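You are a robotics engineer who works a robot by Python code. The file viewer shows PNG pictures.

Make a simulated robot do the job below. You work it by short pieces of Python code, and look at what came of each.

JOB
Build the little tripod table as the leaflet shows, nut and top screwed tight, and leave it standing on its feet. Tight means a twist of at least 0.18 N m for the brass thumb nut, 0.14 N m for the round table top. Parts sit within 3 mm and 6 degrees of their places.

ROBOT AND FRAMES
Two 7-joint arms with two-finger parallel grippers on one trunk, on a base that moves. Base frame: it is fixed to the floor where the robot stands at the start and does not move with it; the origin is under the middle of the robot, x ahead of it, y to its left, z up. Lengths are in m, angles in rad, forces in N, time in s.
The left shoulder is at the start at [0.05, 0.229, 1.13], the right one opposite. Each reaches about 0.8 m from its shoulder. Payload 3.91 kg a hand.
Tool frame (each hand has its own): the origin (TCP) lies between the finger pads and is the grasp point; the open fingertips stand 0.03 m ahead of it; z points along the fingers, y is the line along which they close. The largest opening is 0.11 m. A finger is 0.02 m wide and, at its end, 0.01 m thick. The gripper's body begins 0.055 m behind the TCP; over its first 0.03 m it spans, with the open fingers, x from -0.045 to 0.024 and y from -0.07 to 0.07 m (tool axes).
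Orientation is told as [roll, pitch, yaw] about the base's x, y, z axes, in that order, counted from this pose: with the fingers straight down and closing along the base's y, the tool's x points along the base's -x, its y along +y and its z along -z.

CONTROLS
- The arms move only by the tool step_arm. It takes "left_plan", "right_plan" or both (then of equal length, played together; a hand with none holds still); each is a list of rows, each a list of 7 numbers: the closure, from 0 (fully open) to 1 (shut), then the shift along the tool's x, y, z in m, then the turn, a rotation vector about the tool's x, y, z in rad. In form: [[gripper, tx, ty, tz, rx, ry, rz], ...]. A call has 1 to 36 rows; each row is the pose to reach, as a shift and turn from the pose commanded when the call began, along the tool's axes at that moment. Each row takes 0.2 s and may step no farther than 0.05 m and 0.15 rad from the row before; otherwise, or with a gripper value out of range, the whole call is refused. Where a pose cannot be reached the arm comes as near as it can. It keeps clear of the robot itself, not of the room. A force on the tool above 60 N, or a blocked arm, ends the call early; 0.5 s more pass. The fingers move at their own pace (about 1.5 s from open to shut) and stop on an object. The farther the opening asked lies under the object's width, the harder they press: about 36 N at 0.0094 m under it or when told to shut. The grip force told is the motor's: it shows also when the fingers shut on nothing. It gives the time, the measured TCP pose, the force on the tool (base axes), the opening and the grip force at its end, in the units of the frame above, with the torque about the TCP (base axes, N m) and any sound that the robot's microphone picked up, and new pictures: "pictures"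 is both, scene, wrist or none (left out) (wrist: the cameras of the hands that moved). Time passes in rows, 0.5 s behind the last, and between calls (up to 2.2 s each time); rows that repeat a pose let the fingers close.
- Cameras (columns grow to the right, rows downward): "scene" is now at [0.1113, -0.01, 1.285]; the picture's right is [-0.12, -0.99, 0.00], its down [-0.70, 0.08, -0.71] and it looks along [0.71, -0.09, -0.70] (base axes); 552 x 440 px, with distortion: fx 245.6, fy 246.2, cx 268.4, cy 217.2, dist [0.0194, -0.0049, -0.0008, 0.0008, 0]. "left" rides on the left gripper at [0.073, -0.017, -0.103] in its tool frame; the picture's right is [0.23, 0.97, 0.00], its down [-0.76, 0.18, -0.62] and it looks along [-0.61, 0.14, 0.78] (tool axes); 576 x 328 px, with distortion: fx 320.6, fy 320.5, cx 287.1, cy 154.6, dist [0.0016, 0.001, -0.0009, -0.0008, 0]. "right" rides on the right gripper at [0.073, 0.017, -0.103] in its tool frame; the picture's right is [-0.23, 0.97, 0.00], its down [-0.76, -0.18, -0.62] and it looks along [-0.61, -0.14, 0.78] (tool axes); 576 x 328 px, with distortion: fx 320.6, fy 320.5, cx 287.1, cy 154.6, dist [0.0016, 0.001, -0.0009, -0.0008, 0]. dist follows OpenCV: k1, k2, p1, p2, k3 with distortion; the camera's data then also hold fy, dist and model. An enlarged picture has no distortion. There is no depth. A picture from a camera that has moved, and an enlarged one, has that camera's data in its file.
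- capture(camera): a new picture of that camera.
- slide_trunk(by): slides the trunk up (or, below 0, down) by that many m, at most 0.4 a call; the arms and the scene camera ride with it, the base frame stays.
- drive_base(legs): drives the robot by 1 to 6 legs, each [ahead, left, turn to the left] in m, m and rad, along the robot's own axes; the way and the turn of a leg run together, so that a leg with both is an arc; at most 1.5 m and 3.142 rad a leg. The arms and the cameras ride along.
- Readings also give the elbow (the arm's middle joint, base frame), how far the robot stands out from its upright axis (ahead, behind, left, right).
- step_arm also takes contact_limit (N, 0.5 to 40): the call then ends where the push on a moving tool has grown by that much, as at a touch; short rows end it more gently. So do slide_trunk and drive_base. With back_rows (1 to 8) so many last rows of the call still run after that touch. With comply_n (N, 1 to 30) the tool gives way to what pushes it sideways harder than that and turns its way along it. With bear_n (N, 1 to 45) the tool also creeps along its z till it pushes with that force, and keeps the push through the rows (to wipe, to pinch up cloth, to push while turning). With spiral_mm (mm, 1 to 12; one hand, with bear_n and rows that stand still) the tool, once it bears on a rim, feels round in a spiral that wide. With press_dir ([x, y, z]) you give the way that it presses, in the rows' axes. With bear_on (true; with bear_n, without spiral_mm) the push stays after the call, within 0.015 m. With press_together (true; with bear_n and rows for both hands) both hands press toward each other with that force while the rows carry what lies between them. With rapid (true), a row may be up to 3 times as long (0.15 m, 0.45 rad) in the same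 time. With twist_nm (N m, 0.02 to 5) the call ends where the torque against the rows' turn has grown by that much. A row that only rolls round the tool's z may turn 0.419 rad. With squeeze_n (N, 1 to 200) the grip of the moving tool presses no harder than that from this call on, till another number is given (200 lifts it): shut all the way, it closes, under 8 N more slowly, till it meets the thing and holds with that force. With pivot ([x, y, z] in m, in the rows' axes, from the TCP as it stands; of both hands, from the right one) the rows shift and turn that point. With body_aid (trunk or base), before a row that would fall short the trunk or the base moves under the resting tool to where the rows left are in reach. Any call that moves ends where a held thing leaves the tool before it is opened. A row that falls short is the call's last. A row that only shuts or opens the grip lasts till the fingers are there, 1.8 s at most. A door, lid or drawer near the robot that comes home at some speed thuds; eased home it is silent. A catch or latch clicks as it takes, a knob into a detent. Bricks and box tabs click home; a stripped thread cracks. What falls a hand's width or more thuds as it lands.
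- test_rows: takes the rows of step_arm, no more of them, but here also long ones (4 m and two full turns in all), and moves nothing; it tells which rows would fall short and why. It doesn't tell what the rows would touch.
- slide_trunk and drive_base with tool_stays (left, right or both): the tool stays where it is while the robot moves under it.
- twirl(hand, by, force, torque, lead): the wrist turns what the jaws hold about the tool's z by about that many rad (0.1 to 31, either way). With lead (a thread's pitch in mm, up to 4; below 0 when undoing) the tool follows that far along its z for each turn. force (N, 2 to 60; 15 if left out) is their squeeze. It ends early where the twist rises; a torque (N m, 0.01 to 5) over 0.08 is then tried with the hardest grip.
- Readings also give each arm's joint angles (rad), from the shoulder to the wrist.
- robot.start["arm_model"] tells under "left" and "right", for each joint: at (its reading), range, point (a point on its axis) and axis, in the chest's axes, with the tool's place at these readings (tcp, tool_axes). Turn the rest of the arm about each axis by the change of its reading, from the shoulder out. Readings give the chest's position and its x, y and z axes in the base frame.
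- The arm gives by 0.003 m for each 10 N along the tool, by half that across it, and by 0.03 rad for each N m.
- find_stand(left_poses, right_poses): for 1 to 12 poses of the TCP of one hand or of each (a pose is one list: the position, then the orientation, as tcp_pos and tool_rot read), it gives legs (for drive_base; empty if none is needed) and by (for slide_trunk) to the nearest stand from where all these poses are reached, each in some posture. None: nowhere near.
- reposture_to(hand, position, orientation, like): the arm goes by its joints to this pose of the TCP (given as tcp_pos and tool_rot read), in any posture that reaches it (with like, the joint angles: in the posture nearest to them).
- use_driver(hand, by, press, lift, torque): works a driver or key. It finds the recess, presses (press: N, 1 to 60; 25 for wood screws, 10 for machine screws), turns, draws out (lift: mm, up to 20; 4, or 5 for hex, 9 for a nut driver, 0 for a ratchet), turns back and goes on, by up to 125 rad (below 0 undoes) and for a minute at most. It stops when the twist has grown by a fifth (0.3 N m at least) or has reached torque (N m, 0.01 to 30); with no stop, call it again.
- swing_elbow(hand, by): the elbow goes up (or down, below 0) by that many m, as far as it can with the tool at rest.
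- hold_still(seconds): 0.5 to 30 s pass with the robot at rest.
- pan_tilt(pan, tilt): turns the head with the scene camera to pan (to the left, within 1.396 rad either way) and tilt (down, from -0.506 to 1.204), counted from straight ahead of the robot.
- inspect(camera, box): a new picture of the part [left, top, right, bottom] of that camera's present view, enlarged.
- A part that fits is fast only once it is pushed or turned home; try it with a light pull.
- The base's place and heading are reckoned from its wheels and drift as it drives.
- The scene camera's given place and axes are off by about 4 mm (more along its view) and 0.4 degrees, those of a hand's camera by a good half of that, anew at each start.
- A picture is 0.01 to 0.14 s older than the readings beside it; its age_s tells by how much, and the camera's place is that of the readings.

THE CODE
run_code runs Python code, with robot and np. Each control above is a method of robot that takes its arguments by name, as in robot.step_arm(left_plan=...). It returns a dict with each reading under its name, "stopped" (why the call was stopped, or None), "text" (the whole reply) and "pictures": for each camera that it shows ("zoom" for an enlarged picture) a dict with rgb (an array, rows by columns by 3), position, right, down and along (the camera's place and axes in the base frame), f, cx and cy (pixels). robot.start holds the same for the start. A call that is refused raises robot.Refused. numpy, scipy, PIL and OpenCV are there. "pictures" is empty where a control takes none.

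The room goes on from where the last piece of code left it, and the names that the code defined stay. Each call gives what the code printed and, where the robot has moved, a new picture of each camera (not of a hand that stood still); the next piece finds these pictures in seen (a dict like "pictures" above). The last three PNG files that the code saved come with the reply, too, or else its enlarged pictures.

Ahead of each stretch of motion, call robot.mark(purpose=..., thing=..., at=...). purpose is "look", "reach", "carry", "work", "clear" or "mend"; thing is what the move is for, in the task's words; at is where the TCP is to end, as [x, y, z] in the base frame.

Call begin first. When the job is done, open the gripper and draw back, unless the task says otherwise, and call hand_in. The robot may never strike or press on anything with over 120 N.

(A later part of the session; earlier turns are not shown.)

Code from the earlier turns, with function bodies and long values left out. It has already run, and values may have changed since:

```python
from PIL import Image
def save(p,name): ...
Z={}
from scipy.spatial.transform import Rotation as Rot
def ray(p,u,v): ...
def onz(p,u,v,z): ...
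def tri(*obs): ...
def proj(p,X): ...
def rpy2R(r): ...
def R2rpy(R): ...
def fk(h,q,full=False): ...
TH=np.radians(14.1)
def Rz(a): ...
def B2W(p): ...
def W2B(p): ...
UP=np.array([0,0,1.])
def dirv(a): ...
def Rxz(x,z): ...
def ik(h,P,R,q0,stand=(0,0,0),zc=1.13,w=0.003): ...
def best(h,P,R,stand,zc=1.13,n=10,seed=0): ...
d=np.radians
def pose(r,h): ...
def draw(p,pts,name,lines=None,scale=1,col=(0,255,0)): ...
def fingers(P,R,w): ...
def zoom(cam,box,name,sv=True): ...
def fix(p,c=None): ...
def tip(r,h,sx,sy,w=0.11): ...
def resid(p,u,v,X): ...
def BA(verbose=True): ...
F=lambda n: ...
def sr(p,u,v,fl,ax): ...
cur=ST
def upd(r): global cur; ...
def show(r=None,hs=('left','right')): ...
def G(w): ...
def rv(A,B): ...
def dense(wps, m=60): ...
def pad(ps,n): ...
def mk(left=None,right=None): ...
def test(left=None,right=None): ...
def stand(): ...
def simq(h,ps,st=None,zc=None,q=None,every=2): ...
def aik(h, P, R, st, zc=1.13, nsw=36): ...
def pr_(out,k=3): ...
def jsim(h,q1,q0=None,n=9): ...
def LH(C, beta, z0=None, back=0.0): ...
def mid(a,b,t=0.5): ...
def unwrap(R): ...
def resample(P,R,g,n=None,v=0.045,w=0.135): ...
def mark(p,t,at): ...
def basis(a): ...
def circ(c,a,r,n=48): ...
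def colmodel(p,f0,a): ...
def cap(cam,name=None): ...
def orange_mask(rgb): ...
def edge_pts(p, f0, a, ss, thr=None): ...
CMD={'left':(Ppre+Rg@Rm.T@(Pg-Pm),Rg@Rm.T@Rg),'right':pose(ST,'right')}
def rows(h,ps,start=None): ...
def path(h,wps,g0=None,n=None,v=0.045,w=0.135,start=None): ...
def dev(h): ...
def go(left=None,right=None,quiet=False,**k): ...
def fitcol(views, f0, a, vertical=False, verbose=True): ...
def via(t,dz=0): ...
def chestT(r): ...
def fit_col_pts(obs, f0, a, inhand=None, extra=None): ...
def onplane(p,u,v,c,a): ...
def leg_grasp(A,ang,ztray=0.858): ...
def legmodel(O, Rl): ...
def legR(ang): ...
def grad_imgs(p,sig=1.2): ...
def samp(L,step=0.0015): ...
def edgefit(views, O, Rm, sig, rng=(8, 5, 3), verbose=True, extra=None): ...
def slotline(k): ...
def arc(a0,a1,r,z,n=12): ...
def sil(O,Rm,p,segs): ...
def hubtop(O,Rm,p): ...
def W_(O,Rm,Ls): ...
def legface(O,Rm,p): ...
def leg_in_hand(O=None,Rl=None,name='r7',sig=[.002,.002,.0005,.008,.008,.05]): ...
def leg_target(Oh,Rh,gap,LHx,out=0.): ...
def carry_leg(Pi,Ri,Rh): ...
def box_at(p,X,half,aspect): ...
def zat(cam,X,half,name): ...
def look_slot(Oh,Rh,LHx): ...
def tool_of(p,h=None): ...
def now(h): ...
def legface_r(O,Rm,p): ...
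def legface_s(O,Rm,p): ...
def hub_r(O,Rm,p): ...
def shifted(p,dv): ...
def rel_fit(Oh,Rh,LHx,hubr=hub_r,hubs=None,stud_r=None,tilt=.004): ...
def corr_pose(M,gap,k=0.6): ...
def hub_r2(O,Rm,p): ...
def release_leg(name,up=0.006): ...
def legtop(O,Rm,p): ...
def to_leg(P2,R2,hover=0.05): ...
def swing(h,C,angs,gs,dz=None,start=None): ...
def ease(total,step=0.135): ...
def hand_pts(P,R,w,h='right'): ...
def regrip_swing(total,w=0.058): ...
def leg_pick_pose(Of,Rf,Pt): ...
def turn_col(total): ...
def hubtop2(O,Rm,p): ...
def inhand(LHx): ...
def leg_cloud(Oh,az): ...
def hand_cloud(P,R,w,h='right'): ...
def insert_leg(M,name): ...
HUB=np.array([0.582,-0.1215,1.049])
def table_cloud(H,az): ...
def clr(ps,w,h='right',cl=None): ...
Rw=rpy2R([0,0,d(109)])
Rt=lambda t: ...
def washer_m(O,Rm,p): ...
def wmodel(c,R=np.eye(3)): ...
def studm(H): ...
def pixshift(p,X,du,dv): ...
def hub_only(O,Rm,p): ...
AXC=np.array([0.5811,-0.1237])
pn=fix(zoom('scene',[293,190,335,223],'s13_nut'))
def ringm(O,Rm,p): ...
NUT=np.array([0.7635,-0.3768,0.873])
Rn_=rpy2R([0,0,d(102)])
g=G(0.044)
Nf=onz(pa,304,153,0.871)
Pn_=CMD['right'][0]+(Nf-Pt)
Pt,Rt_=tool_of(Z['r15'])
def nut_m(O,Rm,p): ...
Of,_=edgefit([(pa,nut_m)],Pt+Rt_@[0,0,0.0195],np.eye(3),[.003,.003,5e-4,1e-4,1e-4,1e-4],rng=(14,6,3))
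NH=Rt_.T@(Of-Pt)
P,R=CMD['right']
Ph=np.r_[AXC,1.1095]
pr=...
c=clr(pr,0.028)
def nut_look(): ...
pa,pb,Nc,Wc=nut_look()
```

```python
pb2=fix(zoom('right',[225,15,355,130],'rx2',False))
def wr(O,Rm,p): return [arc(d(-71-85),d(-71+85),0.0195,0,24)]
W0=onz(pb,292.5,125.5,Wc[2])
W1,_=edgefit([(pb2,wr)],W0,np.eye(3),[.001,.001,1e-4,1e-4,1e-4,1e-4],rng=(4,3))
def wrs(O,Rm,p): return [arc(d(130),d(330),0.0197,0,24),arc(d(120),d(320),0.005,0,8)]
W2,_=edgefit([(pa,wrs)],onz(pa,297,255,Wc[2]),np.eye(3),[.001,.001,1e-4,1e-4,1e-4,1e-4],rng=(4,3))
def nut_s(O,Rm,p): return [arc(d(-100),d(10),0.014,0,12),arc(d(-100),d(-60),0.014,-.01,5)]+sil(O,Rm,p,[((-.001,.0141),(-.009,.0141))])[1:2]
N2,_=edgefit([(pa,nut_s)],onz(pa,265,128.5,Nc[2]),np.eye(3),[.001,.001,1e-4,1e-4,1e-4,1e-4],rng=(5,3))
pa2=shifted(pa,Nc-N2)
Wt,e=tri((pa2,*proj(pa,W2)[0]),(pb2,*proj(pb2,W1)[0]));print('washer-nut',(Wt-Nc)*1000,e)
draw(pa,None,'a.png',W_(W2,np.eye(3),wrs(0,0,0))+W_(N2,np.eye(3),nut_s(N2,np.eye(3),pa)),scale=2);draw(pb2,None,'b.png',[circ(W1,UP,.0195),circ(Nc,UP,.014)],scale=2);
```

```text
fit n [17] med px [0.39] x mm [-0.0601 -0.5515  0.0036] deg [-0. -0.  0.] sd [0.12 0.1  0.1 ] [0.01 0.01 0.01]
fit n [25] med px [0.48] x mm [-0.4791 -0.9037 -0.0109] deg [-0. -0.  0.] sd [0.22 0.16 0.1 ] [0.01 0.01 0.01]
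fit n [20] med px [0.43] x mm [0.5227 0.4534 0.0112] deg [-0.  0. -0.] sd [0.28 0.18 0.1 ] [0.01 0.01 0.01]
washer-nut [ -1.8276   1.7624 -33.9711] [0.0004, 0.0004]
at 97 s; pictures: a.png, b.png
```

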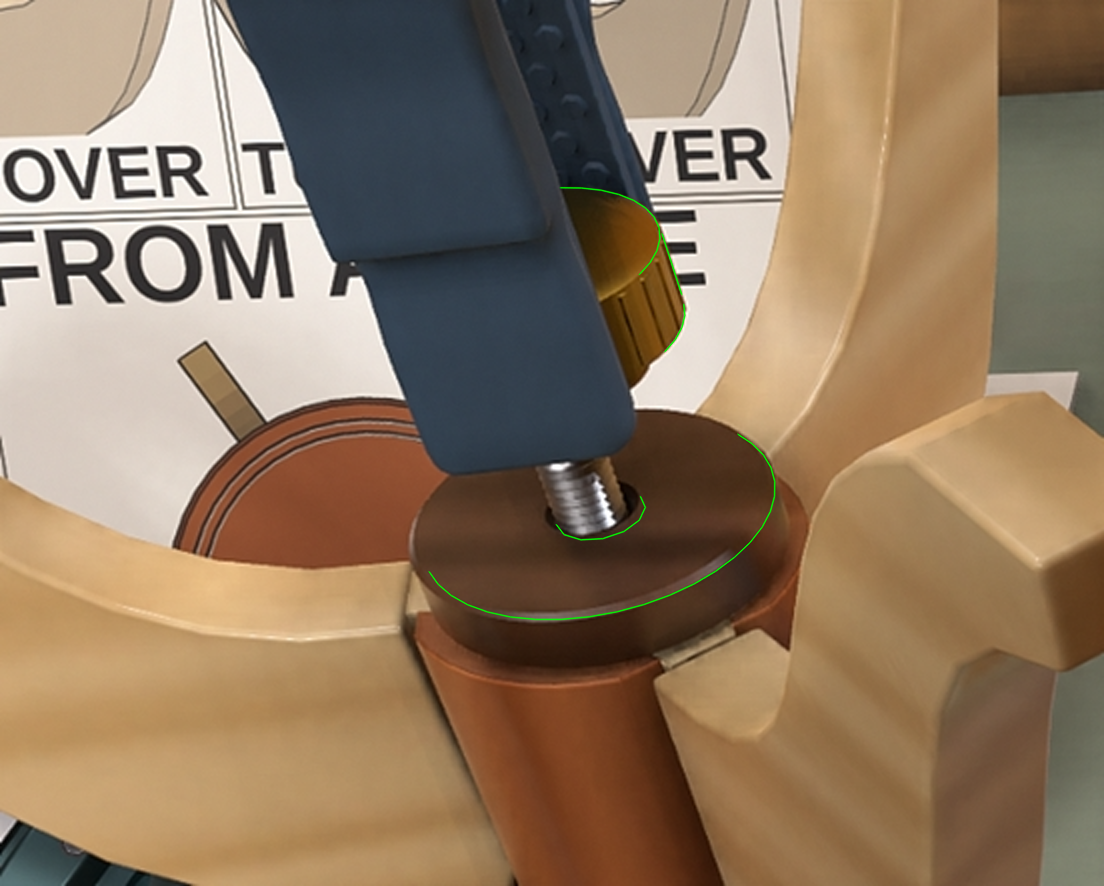

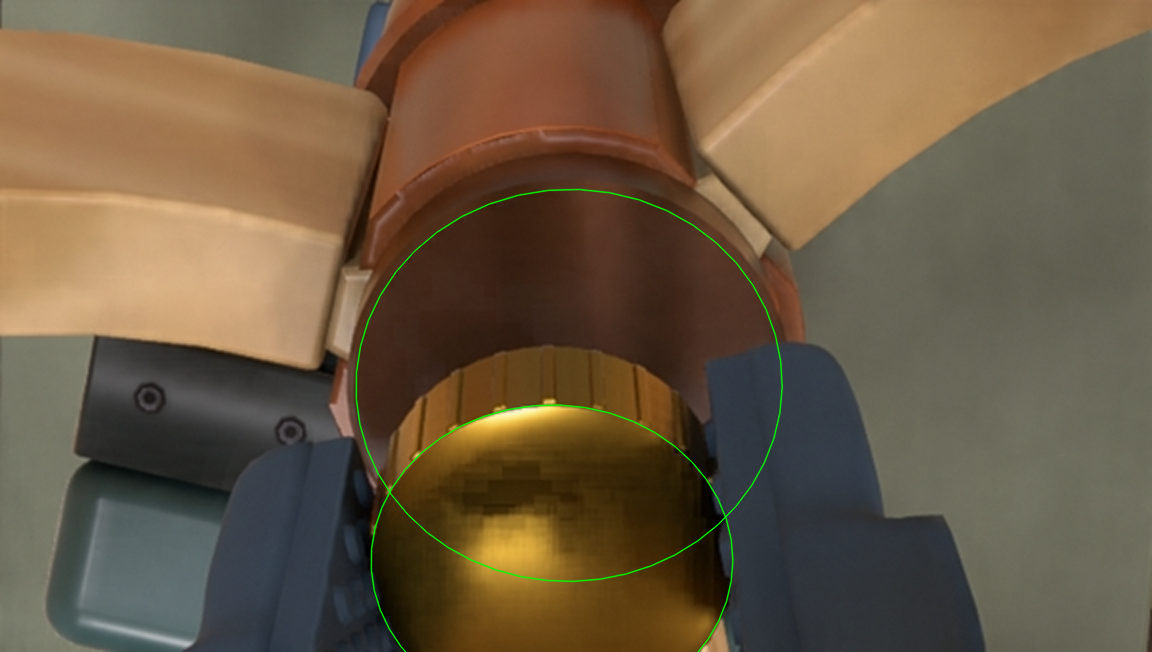

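```python
P,R=CMD['right'];Pa=P+[-0.0019,0.0023,-0.006]
r=go(right=path('right',[(Pa,R,1)],n=3))
def nut_rel(dz):
    pa=zat('scene',HUB+[0,0,0.018],40,'sx');pb=fix(zoom('right',[215,25,365,150],'rx',False));Pt,Rt_=tool_of(Z['rx'])
    Nc,_=edgefit([(pb,nut_m)],Pt+Rt_@NH,np.eye(3),[.002,.002,1e-4,1e-4,1e-4,1e-4],rng=(8,5,3))
    W1,_=edgefit([(pb,wr)],Nc-[0,0,dz],np.eye(3),[.001,.001,1e-4,1e-4,1e-4,1e-4],rng=(5,4,3))
    def wrs(O,Rm,p): return [arc(d(110),d(330),0.0201,0,24)]
    W2_,_=edgefit([(pa,wrs)],W2,np.eye(3),[.002,.002,1e-4,1e-4,1e-4,1e-4],rng=(8,5,3))
    N2_,_=edgefit([(pa,nut_s)],W2_+[0,0,dz],np.eye(3),[.002,.002,1e-4,1e-4,1e-4,1e-4],rng=(10,5,3))
    pa2=shifted(pa,Nc-N2_)
    Wt,e=tri((pa2,*proj(pa,W2_)[0]),(pb,*proj(pb,W1)[0]));print('washer-nut',(Wt-Nc)*1000,e)
    draw(pa,None,'a.png',[circ(W2_,UP,.0201),circ(W2_,UP,.0052)]+W_(N2_,np.eye(3),nut_s(N2_,np.eye(3),pa)),scale=2);draw(pb,None,'b.png',[circ(W1,UP,.0195),circ(Nc,UP,.014)],scale=2)
    return Wt-Nc
dv=nut_rel(0.028)
```

```text
t 98.2 stopped: None
right [ 0.5802 -0.1227  1.1023] [0.005 0.003 1.909] F [-0.2, -0.7, -0.3] T [-0.01, 0.02, -0.03] w 0.0268 g 35.3 
   q [1.854, -0.166, -1.421, 1.026, 1.765, -1.805, -0.422] el [0.5376, -0.4115, 1.2214]
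right joints allow a turn about the tool's z of: [3.491, -2.443] | trunk travel left (down, up): [-0.352, 0.151] | robot x, y, heading: [0.1641, -0.3422, 0.248] | stands out: [0.573, 0.295, 0.487, 0.295] | chest position: [0.1673, -0.3402, 1.1336]
dev right [ 1.  -1.3 -1.2] [-0.0045  0.0037  0.0066]
fit n [36] med px [0.3] x mm [ 0.0801 -0.0926 -0.0019] deg [-0.  0.  0.] sd [0.08 0.09 0.1 ] [0.01 0.01 0.01]
fit n [20] med px [0.29] x mm [ 0.4878 -0.8249 -0.0015] deg [ 0.  0. -0.] sd [0.12 0.1  0.1 ] [0.01 0.01 0.01]
fit n [45] med px [0.45] x mm [-0.2891  0.6349  0.0111] deg [-0.0001 -0.     -0.    ] sd [0.17 0.13 0.1 ] [0.01 0.01 0.01]
fit n [20] med px [0.34] x mm [-1.2211  0.1365 -0.0051] deg [-0.  0.  0.] sd [0.29 0.18 0.1 ] [0.01 0.01 0.01]
washer-nut [  0.4611  -0.8675 -27.4447] [0.0002, 0.0002]
at 98 s; pictures: scene, right, a.png, b.png
```

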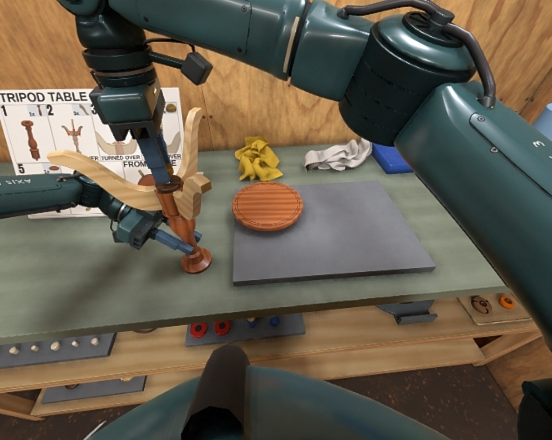

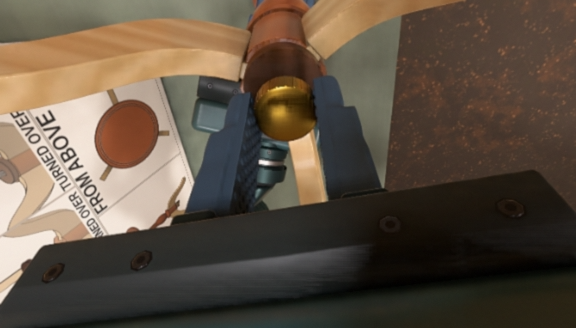

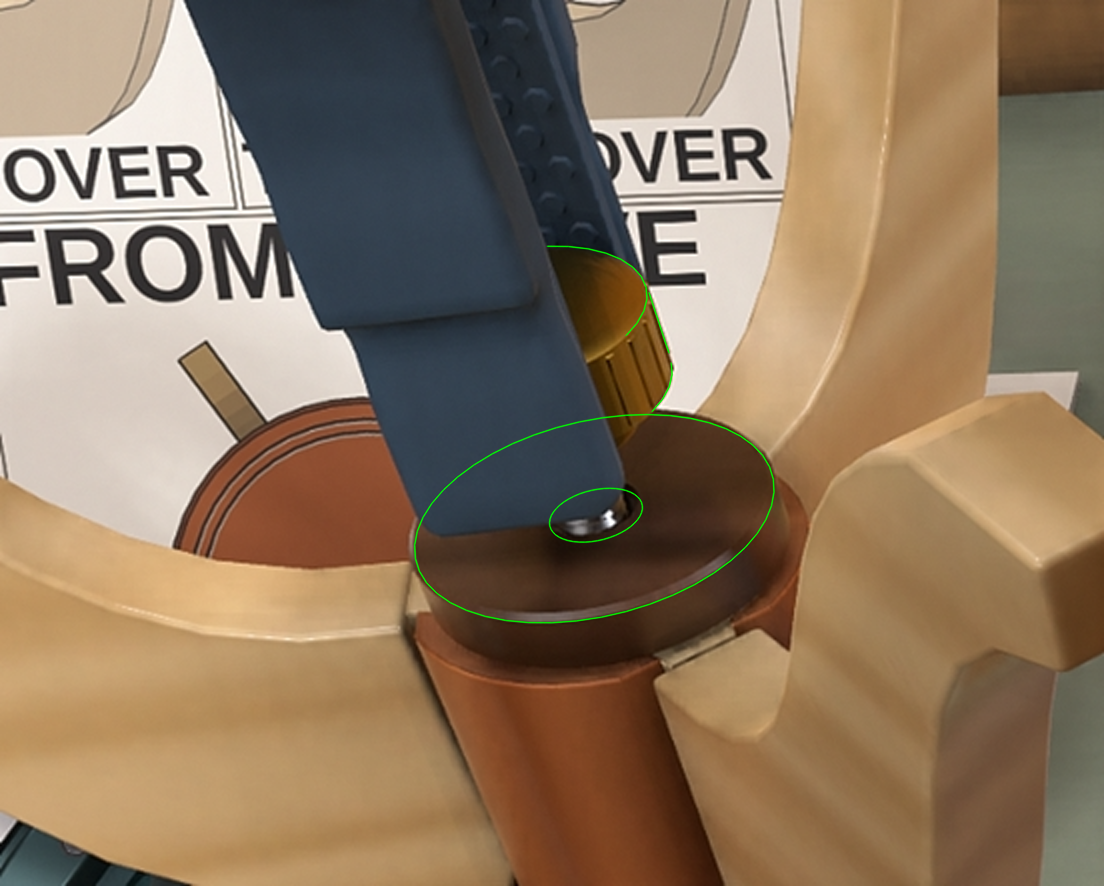

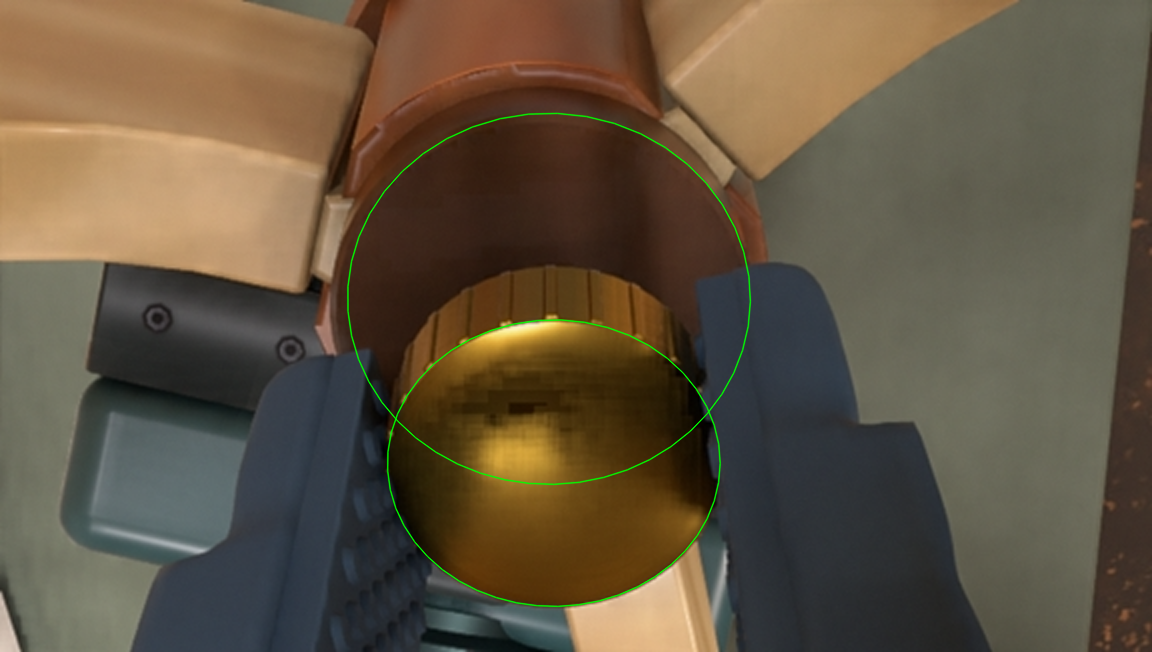

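```python
P,R=CMD['right'];P=P+[0.0001,-0.0003,0]
mark('carry','brass thumb nut',P-[0,0,0.005])
r=go(right=[(P-[0,0,z],R,1) for z in np.arange(0.0015,0.0125,0.0012)],contact_limit=4);print(P,cur['left_wrist_force'])
dv=nut_rel(0.021)
```

```text
t 100.7 stopped: stopped in row 10 (right hand): the force on the tool changed by as much as was asked; the commanded pose now lies on the row's line, as far along as the tool got
right [ 0.5796 -0.123   1.0951] [0.004 0.003 1.909] F [0.0, -0.3, -0.3] T [0.05, 0.0, -0.02] w 0.0268 g 35.5 
   q [1.84, -0.161, -1.424, 1.038, 1.754, -1.796, -0.419] el [0.5362, -0.4111, 1.217]
right joints allow a turn about the tool's z of: [3.491, -2.443] | trunk travel left (down, up): [-0.354, 0.149] | robot x, y, heading: [0.1641, -0.3422, 0.248] | stands out: [0.573, 0.295, 0.487, 0.295] | chest position: [0.1672, -0.3403, 1.1335] | stopped in row 10 (right hand): the force on the tool changed by as much as was asked; the commanded pose now lies on the row's line, as far along as the tool got
dev right [0. 0. 0.] [0. 0. 0.]
[ 0.5793 -0.1217  1.1035] [-0.2, 0.1, -0.2]
fit n [37] med px [0.44] x mm [ 0.1126 -0.1461  0.0085] deg [0. 0. 0.] sd [0.08 0.09 0.1 ] [0.01 0.01 0.01]
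fit n [20] med px [0.37] x mm [-0.2029 -0.3844  0.0054] deg [-0. -0. -0.] sd [0.13 0.09 0.1 ] [0.01 0.01 0.01]
fit n [46] med px [0.42] x mm [-0.7328  0.2904  0.0107] deg [-0. -0.  0.] sd [0.17 0.13 0.1 ] [0.01 0.01 0.01]
fit n [19] med px [0.3] x mm [0.2774 0.4987 0.0026] deg [ 0. -0.  0.] sd [0.28 0.18 0.1 ] [0.01 0.01 0.01]
washer-nut [ -0.1959  -0.4004 -21.055 ] [0.0, 0.0]
at 101 s; pictures: scene, right, a.png, b.png
```

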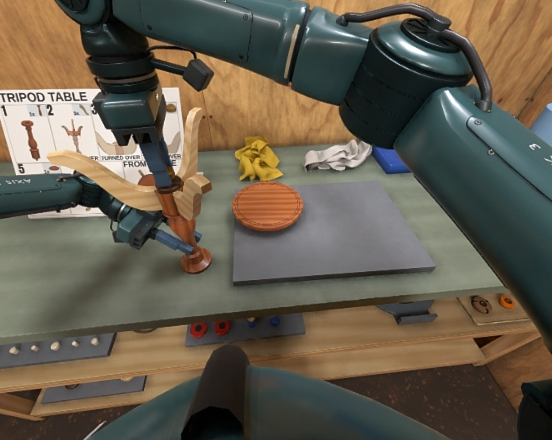

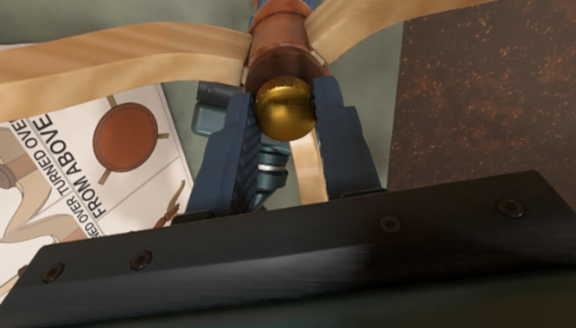

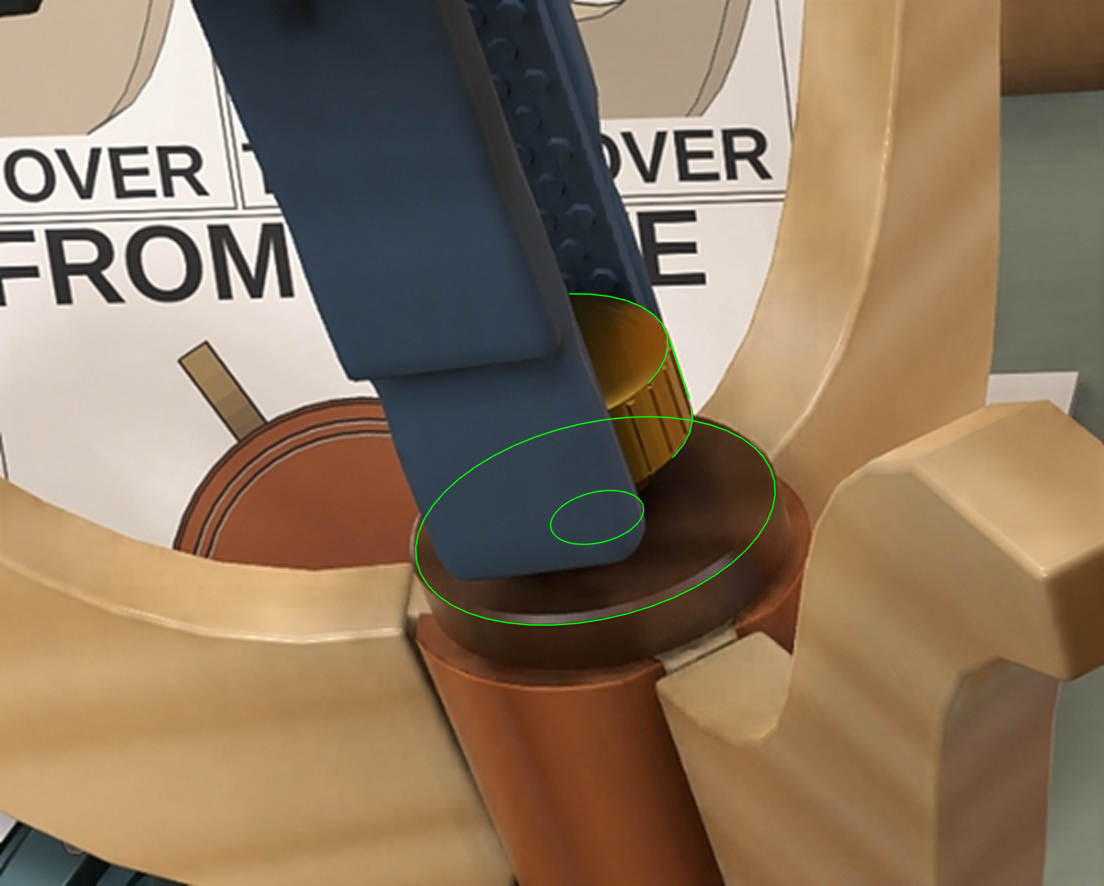

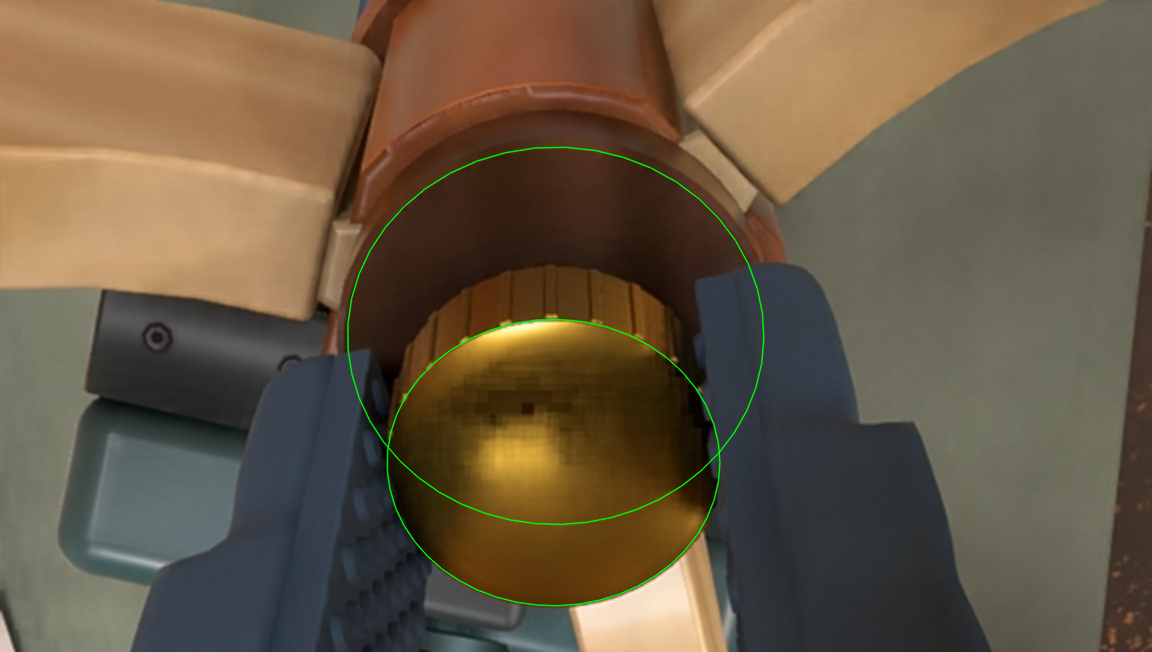

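```python
P,R=CMD['right']
mark('work','brass thumb nut',P-[0,0,0.006])
rr=[[1.,0,0,0,0,0,float(a)] for a in [0.15,0.45,0.8,1.15,1.5,1.85,2.2,2.55,2.85,3.05]]
print(robot.test_rows(right_plan=rr)['text'])
r=upd(robot.step_arm(right_plan=rr,bear_n=3,twist_nm=0.2));show(r);CMD['right']=pose(r,'right')
zoom('scene',[140,150,210,206],'a');
```

```text
every row is in reach
t 103.1 stopped: None
left [ 0.5834 -0.1092  0.9162] [-0.008 -1.06  -1.72 ] F [-2.0, 1.1, -0.4] T [-0.05, -0.13, -0.07] w 0.0243 g 36.2 
   q [1.67, 0.693, -2.152, 1.395, -0.194, 1.157, 1.223] el [0.354, 0.1348, 1.1485]
right [ 0.5794 -0.1234  1.0946] [ 0.    -0.006 -1.147] F [2.6, -0.5, 2.0] T [0.12, -0.2, 0.01] w 0.0268 g 35.6 
   q [1.85, -0.154, -1.445, 1.049, 1.772, -1.778, 2.637] el [0.5384, -0.4132, 1.2182]
right joints allow a turn about the tool's z of: [0.349, -5.585] | trunk travel left (down, up): [-0.354, 0.149] | robot x, y, heading: [0.1641, -0.3422, 0.248] | stands out: [0.573, 0.295, 0.488, 0.295] | chest position: [0.1672, -0.3403, 1.1336]
at 103 s; pictures: scene, right, a.png
```

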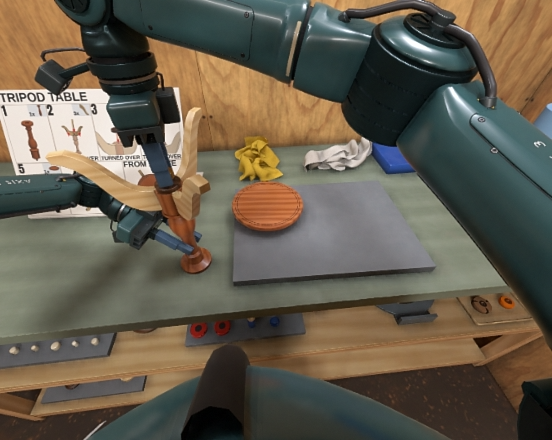

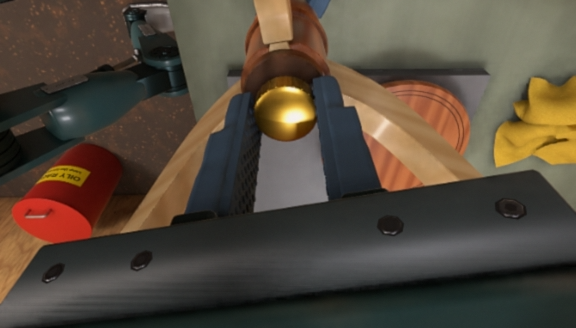

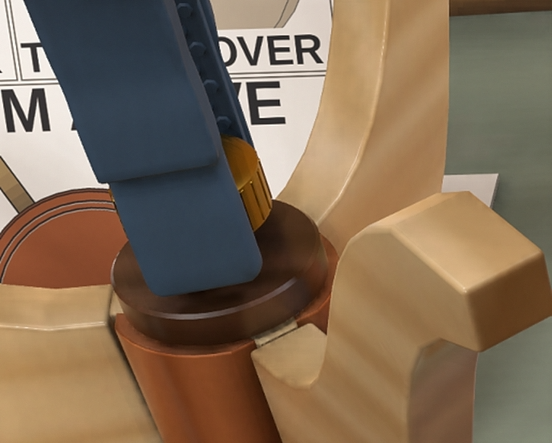

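```python
mark('work','brass thumb nut',CMD['right'][0]-[0,0,0.005])
r=upd(robot.twirl(hand='right',by=31,force=15,torque=0.28,lead=1.25));show(r);CMD['right']=pose(r,'right')
print([k for k in r if not k.startswith(('left','right'))])
zoom('scene',[140,150,210,206],'a');
```

```text
t 169.9 stopped: None
left [ 0.5837 -0.1094  0.916 ] [-0.019 -1.06  -1.706] F [-0.1, 0.0, -1.0] T [0.01, 0.02, 0.05] w 0.0243 g 36.1 
   q [1.667, 0.691, -2.152, 1.391, -0.194, 1.155, 1.225] el [0.3547, 0.1363, 1.1484]
right [ 0.5807 -0.1219  1.0909] [ 0.007  0.007 -1.153] F [0.3, 0.5, 0.1] T [0.02, -0.03, 0.03] w 0.0427 g 0.0 
   q [1.606, -0.218, -1.068, 1.07, 1.346, -2.011, 2.648] el [0.5395, -0.3944, 1.1578]
trunk travel left (down, up): [-0.354, 0.149] | robot x, y, heading: [0.1641, -0.3422, 0.248] | stands out: [0.574, 0.295, 0.487, 0.295] | chest position: [0.1682, -0.3401, 1.1354] | fingers rolled: 18.85 | strokes: 7
['stopped', 'text', 'time_s', 'trunk travel left (down, up)', 'robot x, y, heading', 'stands out', 'chest position', 'chest axes', 'head pan, tilt', 'fingers rolled', 'strokes', 'pictures']
at 170 s; pictures: scene, right, a.png
```

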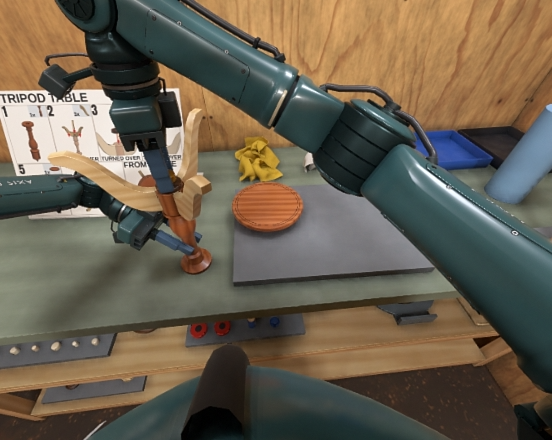

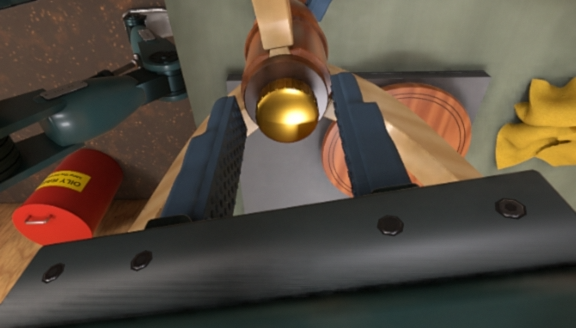

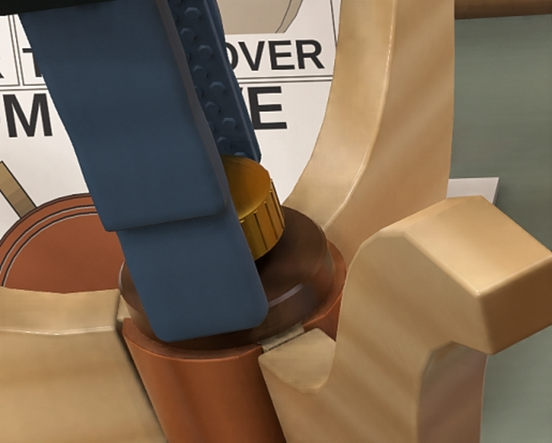

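```python
print(cur['text'])
dv=nut_rel(0.017)
```

```text
time_s: 169.9
left_tcp_pos: [0.5837, -0.1094, 0.916]
left_tool_rot: [-0.019, -1.06, -1.706]
left_wrist_force: [-0.1, 0.0, -1.0]
left_mean force: [-0.04, 0.13, -0.24]
left_ft_torque: [0.01, 0.02, 0.05]
left_width: 0.0243
left_grasp_force: 36.1
left_joint angles: [1.667, 0.691, -2.152, 1.391, -0.194, 1.155, 1.225]
left_elbow: [0.3547, 0.1363, 1.1484]
right_tcp_pos: [0.5807, -0.1219, 1.0909]
right_tool_rot: [0.007, 0.007, -1.153]
right_wrist_force: [0.3, 0.5, 0.1]
right_mean force: [0.18, -0.05, 0.14]
right_ft_torque: [0.02, -0.03, 0.03]
right_width: 0.0427
right_grasp_force: 0.0
right_joint angles: [1.606, -0.218, -1.068, 1.07, 1.346, -2.011, 2.648]
right_elbow: [0.5395, -0.3944, 1.1578]
trunk travel left (down, up): [-0.354, 0.149]
robot x, y, heading: [0.1641, -0.3422, 0.248]
stands out: [0.574, 0.295, 0.487, 0.295]
chest position: [0.1682, -0.3401, 1.1354]
chest axes: [[0.9692, 0.2463, 0.0], [-0.2463, 0.9692, 0.0], [0.0, 0.0, 1.0]]
head pan, tilt: [-0.12, 0.778]
fingers rolled: 18.85
strokes: 7
fit n [39] med px [0.24] x mm [ 0.6407 -0.5629 -0.0057] deg [0. 0. 0.] sd [0.07 0.09 0.1 ] [0.01 0.01 0.01]
fit n [20] med px [0.59] x mm [0.2521 0.2322 0.0015] deg [ 0.  0. -0.] sd [0.15 0.14 0.1 ] [0.01 0.01 0.01]
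fit n [40] med px [0.63] x mm [-0.5375  0.4852  0.0104] deg [-0. -0. -0.] sd [0.19 0.14 0.1 ] [0.01 0.01 0.01]
fit n [20] med px [0.13] x mm [-0.1828  0.3006 -0.0001] deg [ 0. -0.  0.] sd [0.27 0.18 0.1 ] [0.01 0.01 0.01]
washer-nut [  0.3826  -0.0243 -17.2859] [0.0001, 0.0001]
at 170 s; pictures: a.png, b.png
```

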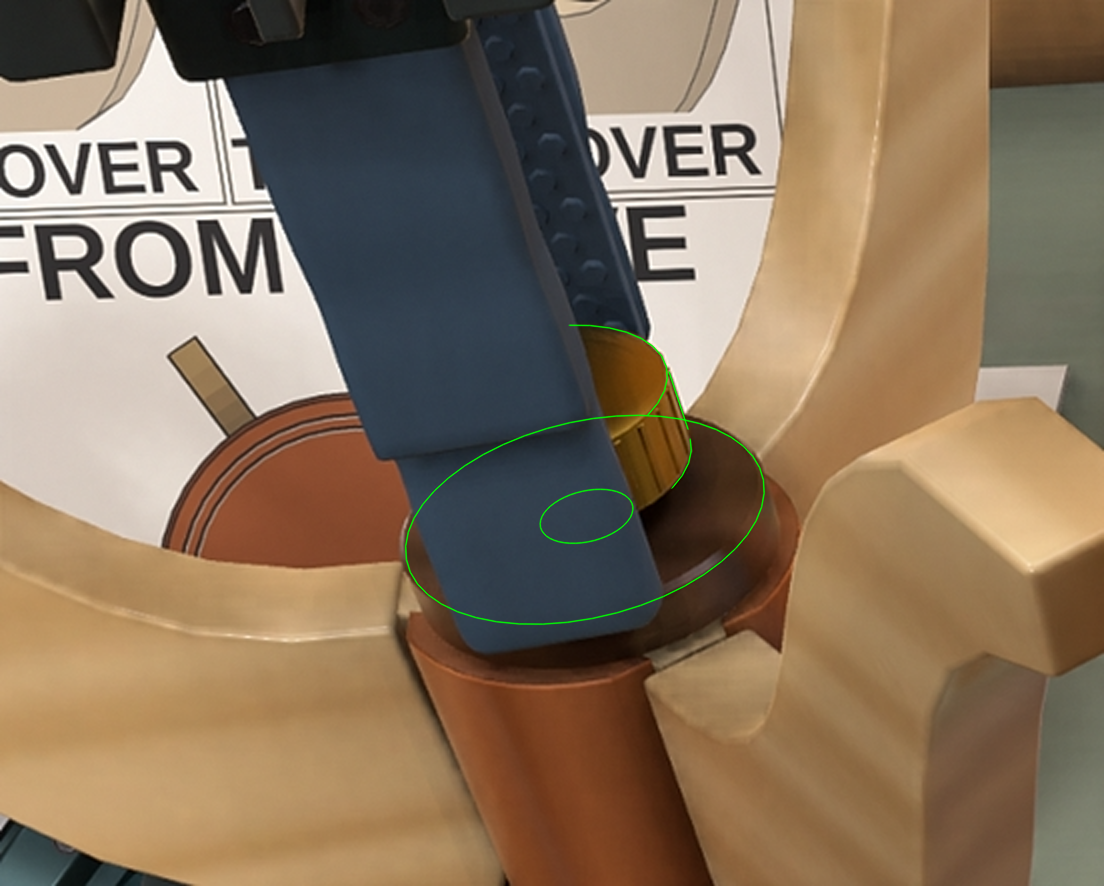

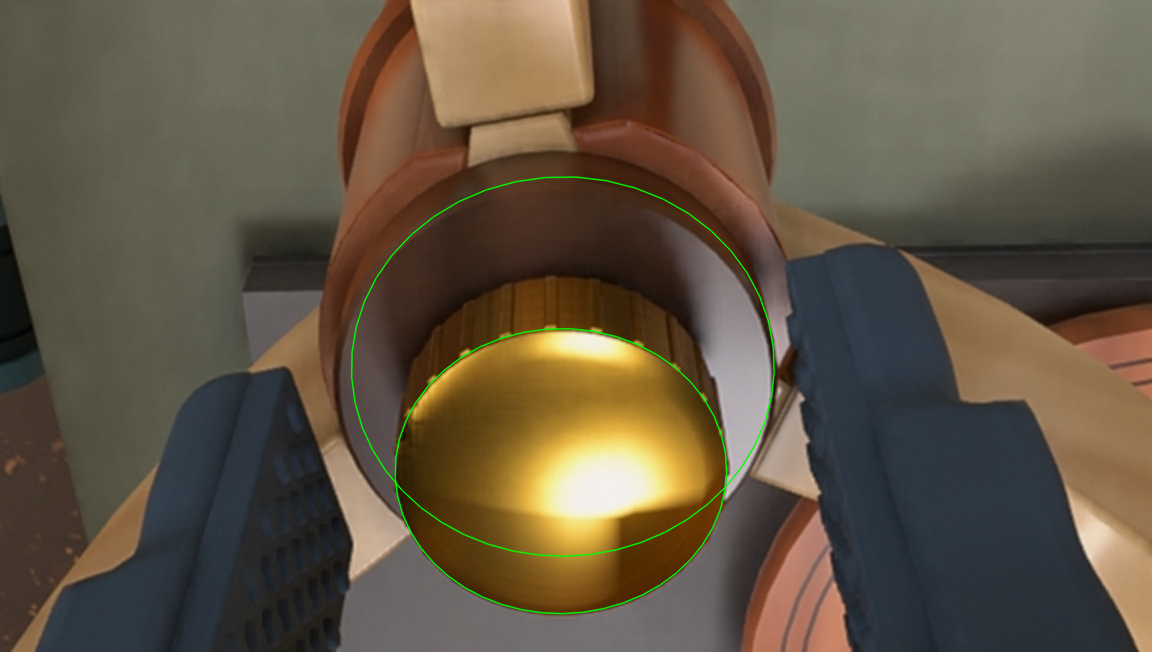

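```python
mark('work','brass thumb nut',CMD['right'][0]-[0,0,0.002])
r=upd(robot.twirl(hand='right',by=18,force=15,torque=0.28,lead=1.25));show(r);CMD['right']=pose(r,'right')
zoom('scene',[140,150,210,206],'a');
```

```text
t 204.2 stopped: the twist at the wrist rose to the torque asked for
left [ 0.5836 -0.1095  0.9159] [-0.014 -1.06  -1.714] F [-0.1, 0.4, -0.5] T [0.0, -0.05, 0.0] w 0.0239 g 36.0 
   q [1.667, 0.691, -2.152, 1.393, -0.194, 1.154, 1.223] el [0.3572, 0.1348, 1.1485]
right [ 0.5834 -0.1232  1.0921] [ 0.001 -0.013  0.388] F [-0.1, 0.8, -0.1] T [0.03, 0.0, 0.04] w 0.0429 g 0.0 
   q [1.593, -0.223, -1.051, 1.072, 1.316, -2.023, 1.1] el [0.5397, -0.3937, 1.1524]
trunk travel left (down, up): [-0.356, 0.147] | robot x, y, heading: [0.1641, -0.3422, 0.248] | stands out: [0.573, 0.295, 0.487, 0.295] | chest position: [0.1682, -0.3401, 1.1354] | fingers rolled: 4.73 | strokes: 4 | stopped: the twist at the wrist rose to the torque asked for
at 204 s; pictures: scene, right, a.png
```

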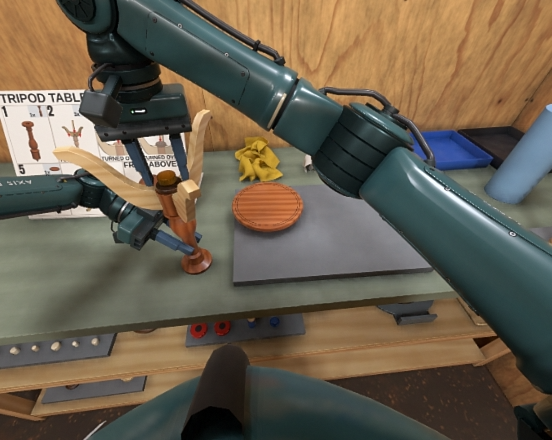

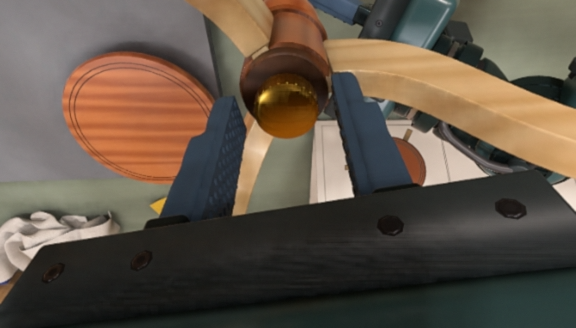

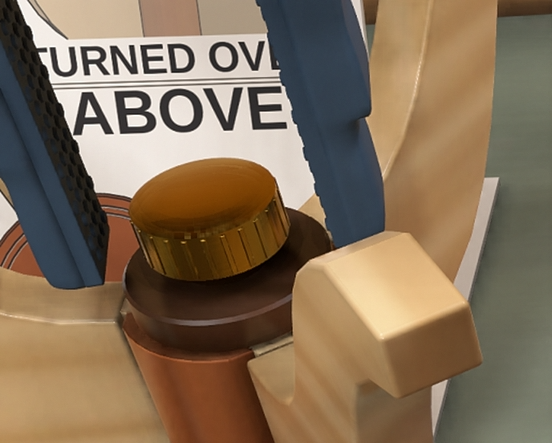

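```python
pt=fix(zoom('scene',[225,170,325,250],'s16_top',False));prt=fix(zoom('right',[50,40,260,195],'r16_top',False))
pr14=F('R14');pl9=F('l9_top');pl10=F('l10_top')
def circfit(p,pts,z):
    X=np.array([onz(p,u,v,z)[:2] for u,v in pts]);A=np.c_[2*X,np.ones(len(X))];s=np.linalg.lstsq(A,(X**2).sum(1),rcond=None)[0];return s[:2],np.sqrt(s[2]+s[:2]@s[:2])
pts=[(66,188),(403,188),(232,76),(222,297),(110,265),(350,265)]
for z in (0.88,0.885,0.89): print(z,circfit(F('s3_top'),pts,z))
def topm(c,R=0.0865,t=0.012,gap=0.014): return [circ(c,UP,0.074,72),circ(c,UP,R,72),circ(c-t*UP,UP,R,72),circ(c-(t+gap)*UP,UP,0.0325)]
c,rr=circfit(F('s3_top'),pts,0.885);c=np.r_[c,0.885]
a=draw(pt,None,None,topm(c),scale=2);Image.fromarray(a).save('a.png')
b=draw(prt,None,None,topm(c),scale=2);Image.fromarray(b).save('b.png')
e=draw(pl9,None,None,topm(c),scale=2);Image.fromarray(e).save('c.png')
```

```text
0.88 (array([ 0.7516, -0.2593]), np.float64(0.07725797054774908))
0.885 (array([ 0.7459, -0.2601]), np.float64(0.07632023811400386))
0.89 (array([ 0.7402, -0.2609]), np.float64(0.07538250568026661))
at 204 s; pictures: a.png, b.png, c.png
```

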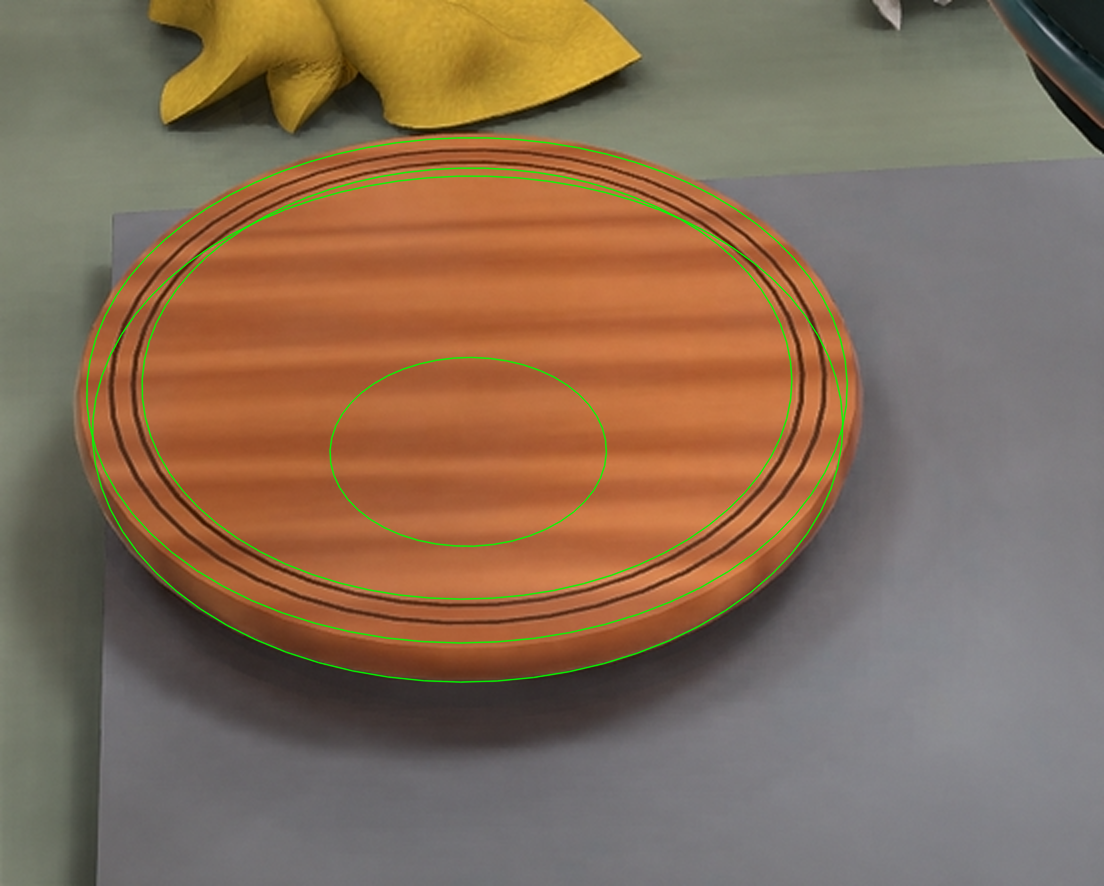

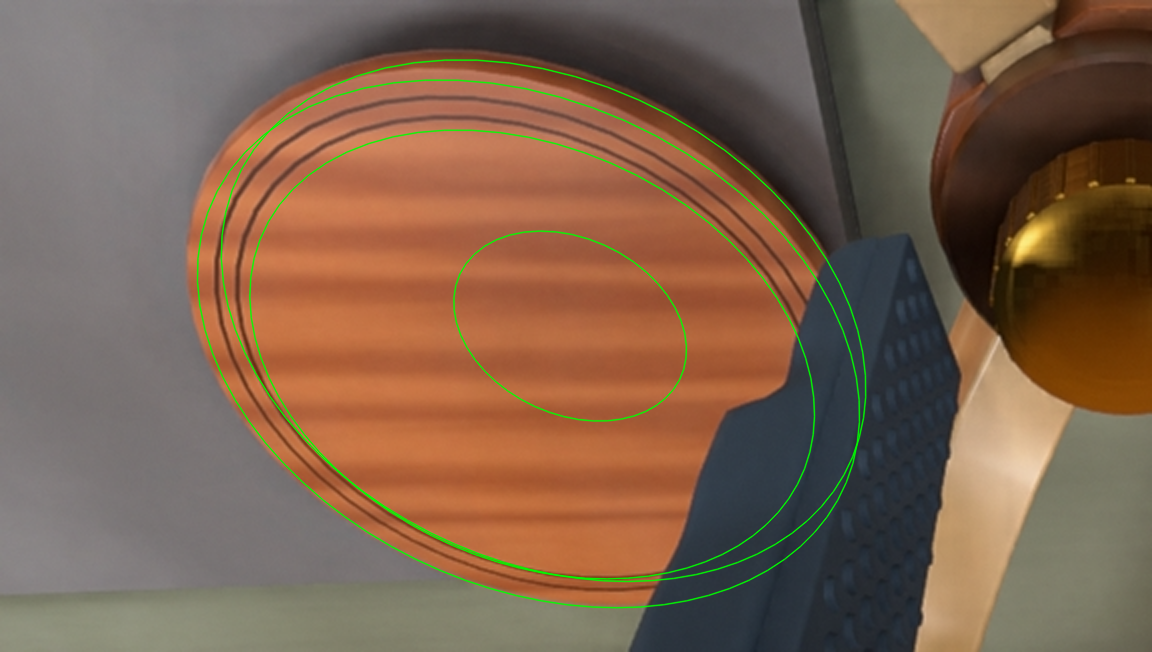

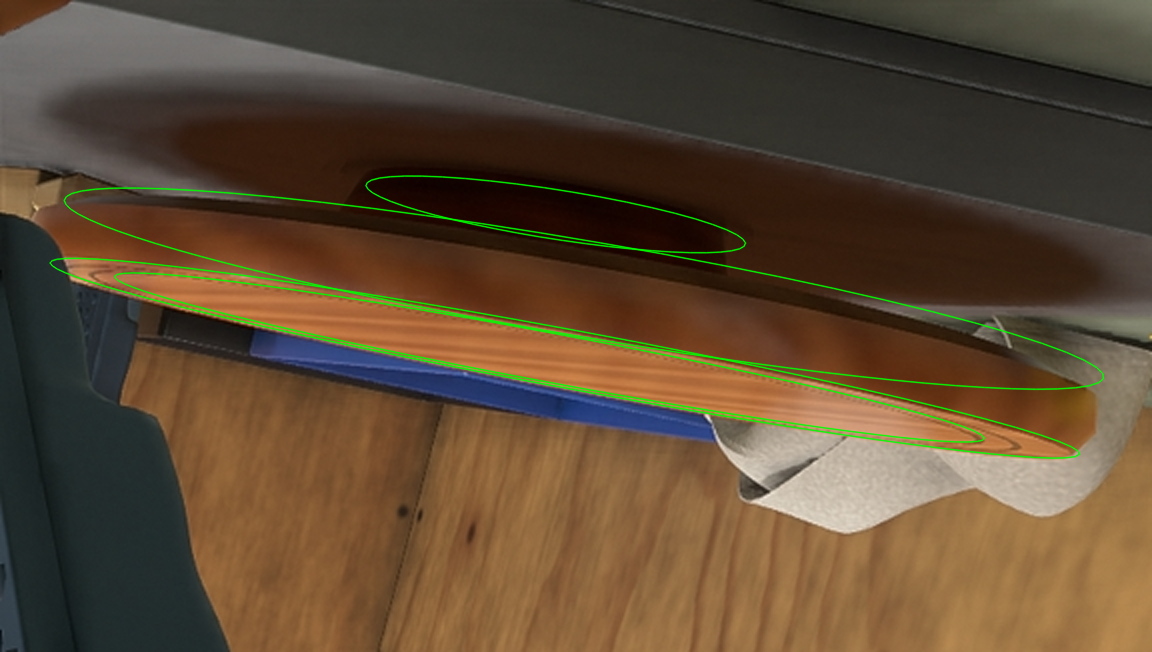

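```python
def ringsm(O,Rm,p): return [arc(0,2*np.pi,0.0763,0,80),arc(0,2*np.pi,0.0812,0,80)]
CT_,_=edgefit([(pt,ringsm),(prt,ringsm),(F('s3_top'),ringsm)],np.array([0.746,-0.261,0.885]),np.eye(3),[.004,.004,.002,1e-4,1e-4,1e-4],rng=(5,4,3));print(CT_,W2B(CT_))
TOPC=np.array([0.7462,-0.2612,0.885]);ZT=0.858
def rim_pose(Q,al,th,D,w):
    z=dirv(al)*np.cos(th)-UP*np.sin(th);R=Rxz(dirv(al-np.pi/2),z)
    return Q-(0.03-D)*z-(w/2)*R[:,1],R
ALP=TH+d(75);Q0=TOPC-0.09*dirv(ALP);Q0[2]=0.873
Ppk,Rpk=rim_pose(Q0-0.035*dirv(ALP)+[0,0,0.008],ALP,d(18),0.015,0.085)
az=d(-19);TC=table_cloud(HUB,az)
P,R=CMD['right'];w_=rv(R,Rpk);print(np.degrees(np.linalg.norm(w_)),w_)
Rt=lambda t:R@Rot.from_rotvec(t*w_).as_matrix()
e=dirv(d(-79))
pr=path('right',[(P+[0,0,0.024],R,G(0.045)),(P+0.075*e+[0,0,0.026],Rt(.08),G(0.05)),(np.array([0.66,-0.36,1.06]),Rt(.45),G(0.07)),(Ppk+[-0.01,-0.01,0.04],Rt(.9),G(0.085)),(Ppk,Rpk,G(0.085))])
print(clr(pr,0.06)[:12]);print([round(float(hand_pts(P,R,0.11*(1-g))[:,2].min()),3) for P,R,g in pr]);test(right=pr);qpk=simq('right',pr,every=4)
# press-turn reach
st,zc=stand()
for cb in ([0.525,-0.2],[0.535,-0.235]):
    c=B2W(cb+[1.188]);print(cb,ik('right',c,rpy2R([0,0,d(100)]),[1.8,-0.1,-1.4,1.,1.7,-1.7,-0.3],st,zc+0.145,w=0.001))
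```

```text
fit n [632, 533, 632] med px [0.41, 0.67, 0.41] x mm [ 0.1891  0.0093 -0.3923] deg [-0.0003  0.0017 -0.    ] sd [0.07 0.03 0.07] [0.01 0.01 0.01]
[ 0.7462 -0.261   0.8846] [ 0.6601 -0.4349  0.8846]
160.9033038644621 [ 0.3211 -1.6357 -2.26  ]
[0.018, 0.015, 0.033, 0.037, 0.048, 0.069, 0.086, 0.106, 0.128, 0.149, 0.17, 0.189]
[1.084, 1.086, 1.086, 1.082, 1.076, 1.067, 1.056, 1.044, 1.032, 1.02, 1.009, 0.999, 0.988, 0.978, 0.968, 0.957, 0.945, 0.933, 0.92, 0.906, 0.89, 0.874, 0.867]
23 rows: every row is in reach
0 [ 1.68 -0.22 -1.09  1.02  1.41 -2.01  1.09] err 0.0000 margin 0.00 [ 0.35 -0.14  0.04]
4 [ 1.6   0.29 -1.09  1.73  1.36 -1.95  0.8 ] err 0.0000 margin 0.06 [ 0.35 -0.3   0.02]
8 [ 1.42  0.74 -1.06  2.12  1.19 -1.61  0.26] err 0.0000 margin 0.39 [ 0.29 -0.42 -0.03]
12 [ 1.19  1.05 -1.04  2.17  1.13 -1.04 -0.38] err 0.0000 margin 0.34 [ 0.21 -0.49 -0.05]
16 [ 0.99  1.14 -1.02  1.96  1.62 -0.59 -1.46] err 0.0000 margin 0.56 [ 0.18 -0.5  -0.07]
20 [ 0.73  0.91 -0.74  1.55  2.15 -0.89 -2.64] err 0.0000 margin 0.36 [ 0.2  -0.47 -0.14]
22 [ 0.73  0.81 -0.73  1.4   2.18 -1.02 -2.88] err 0.0000 margin 0.13 [ 0.21 -0.44 -0.16]
[0.525, -0.2] (array([ 1.7547, -0.3488, -1.4708,  0.8731,  1.6804, -1.7091, -0.2586]), np.float64(2.9259546389343663e-06), np.float64(0.05263908491375119), array([ 0.3294, -0.1044,  0.054 ]))
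[0.535, -0.235] (array([ 1.7446, -0.2236, -1.4718,  1.0118,  1.6835, -1.7107, -0.245 ]), np.float64(6.161675321506412e-07), np.float64(0.17780046185527562), array([ 0.3431, -0.1409,  0.0534]))
at 204 s; pictures: scene
```

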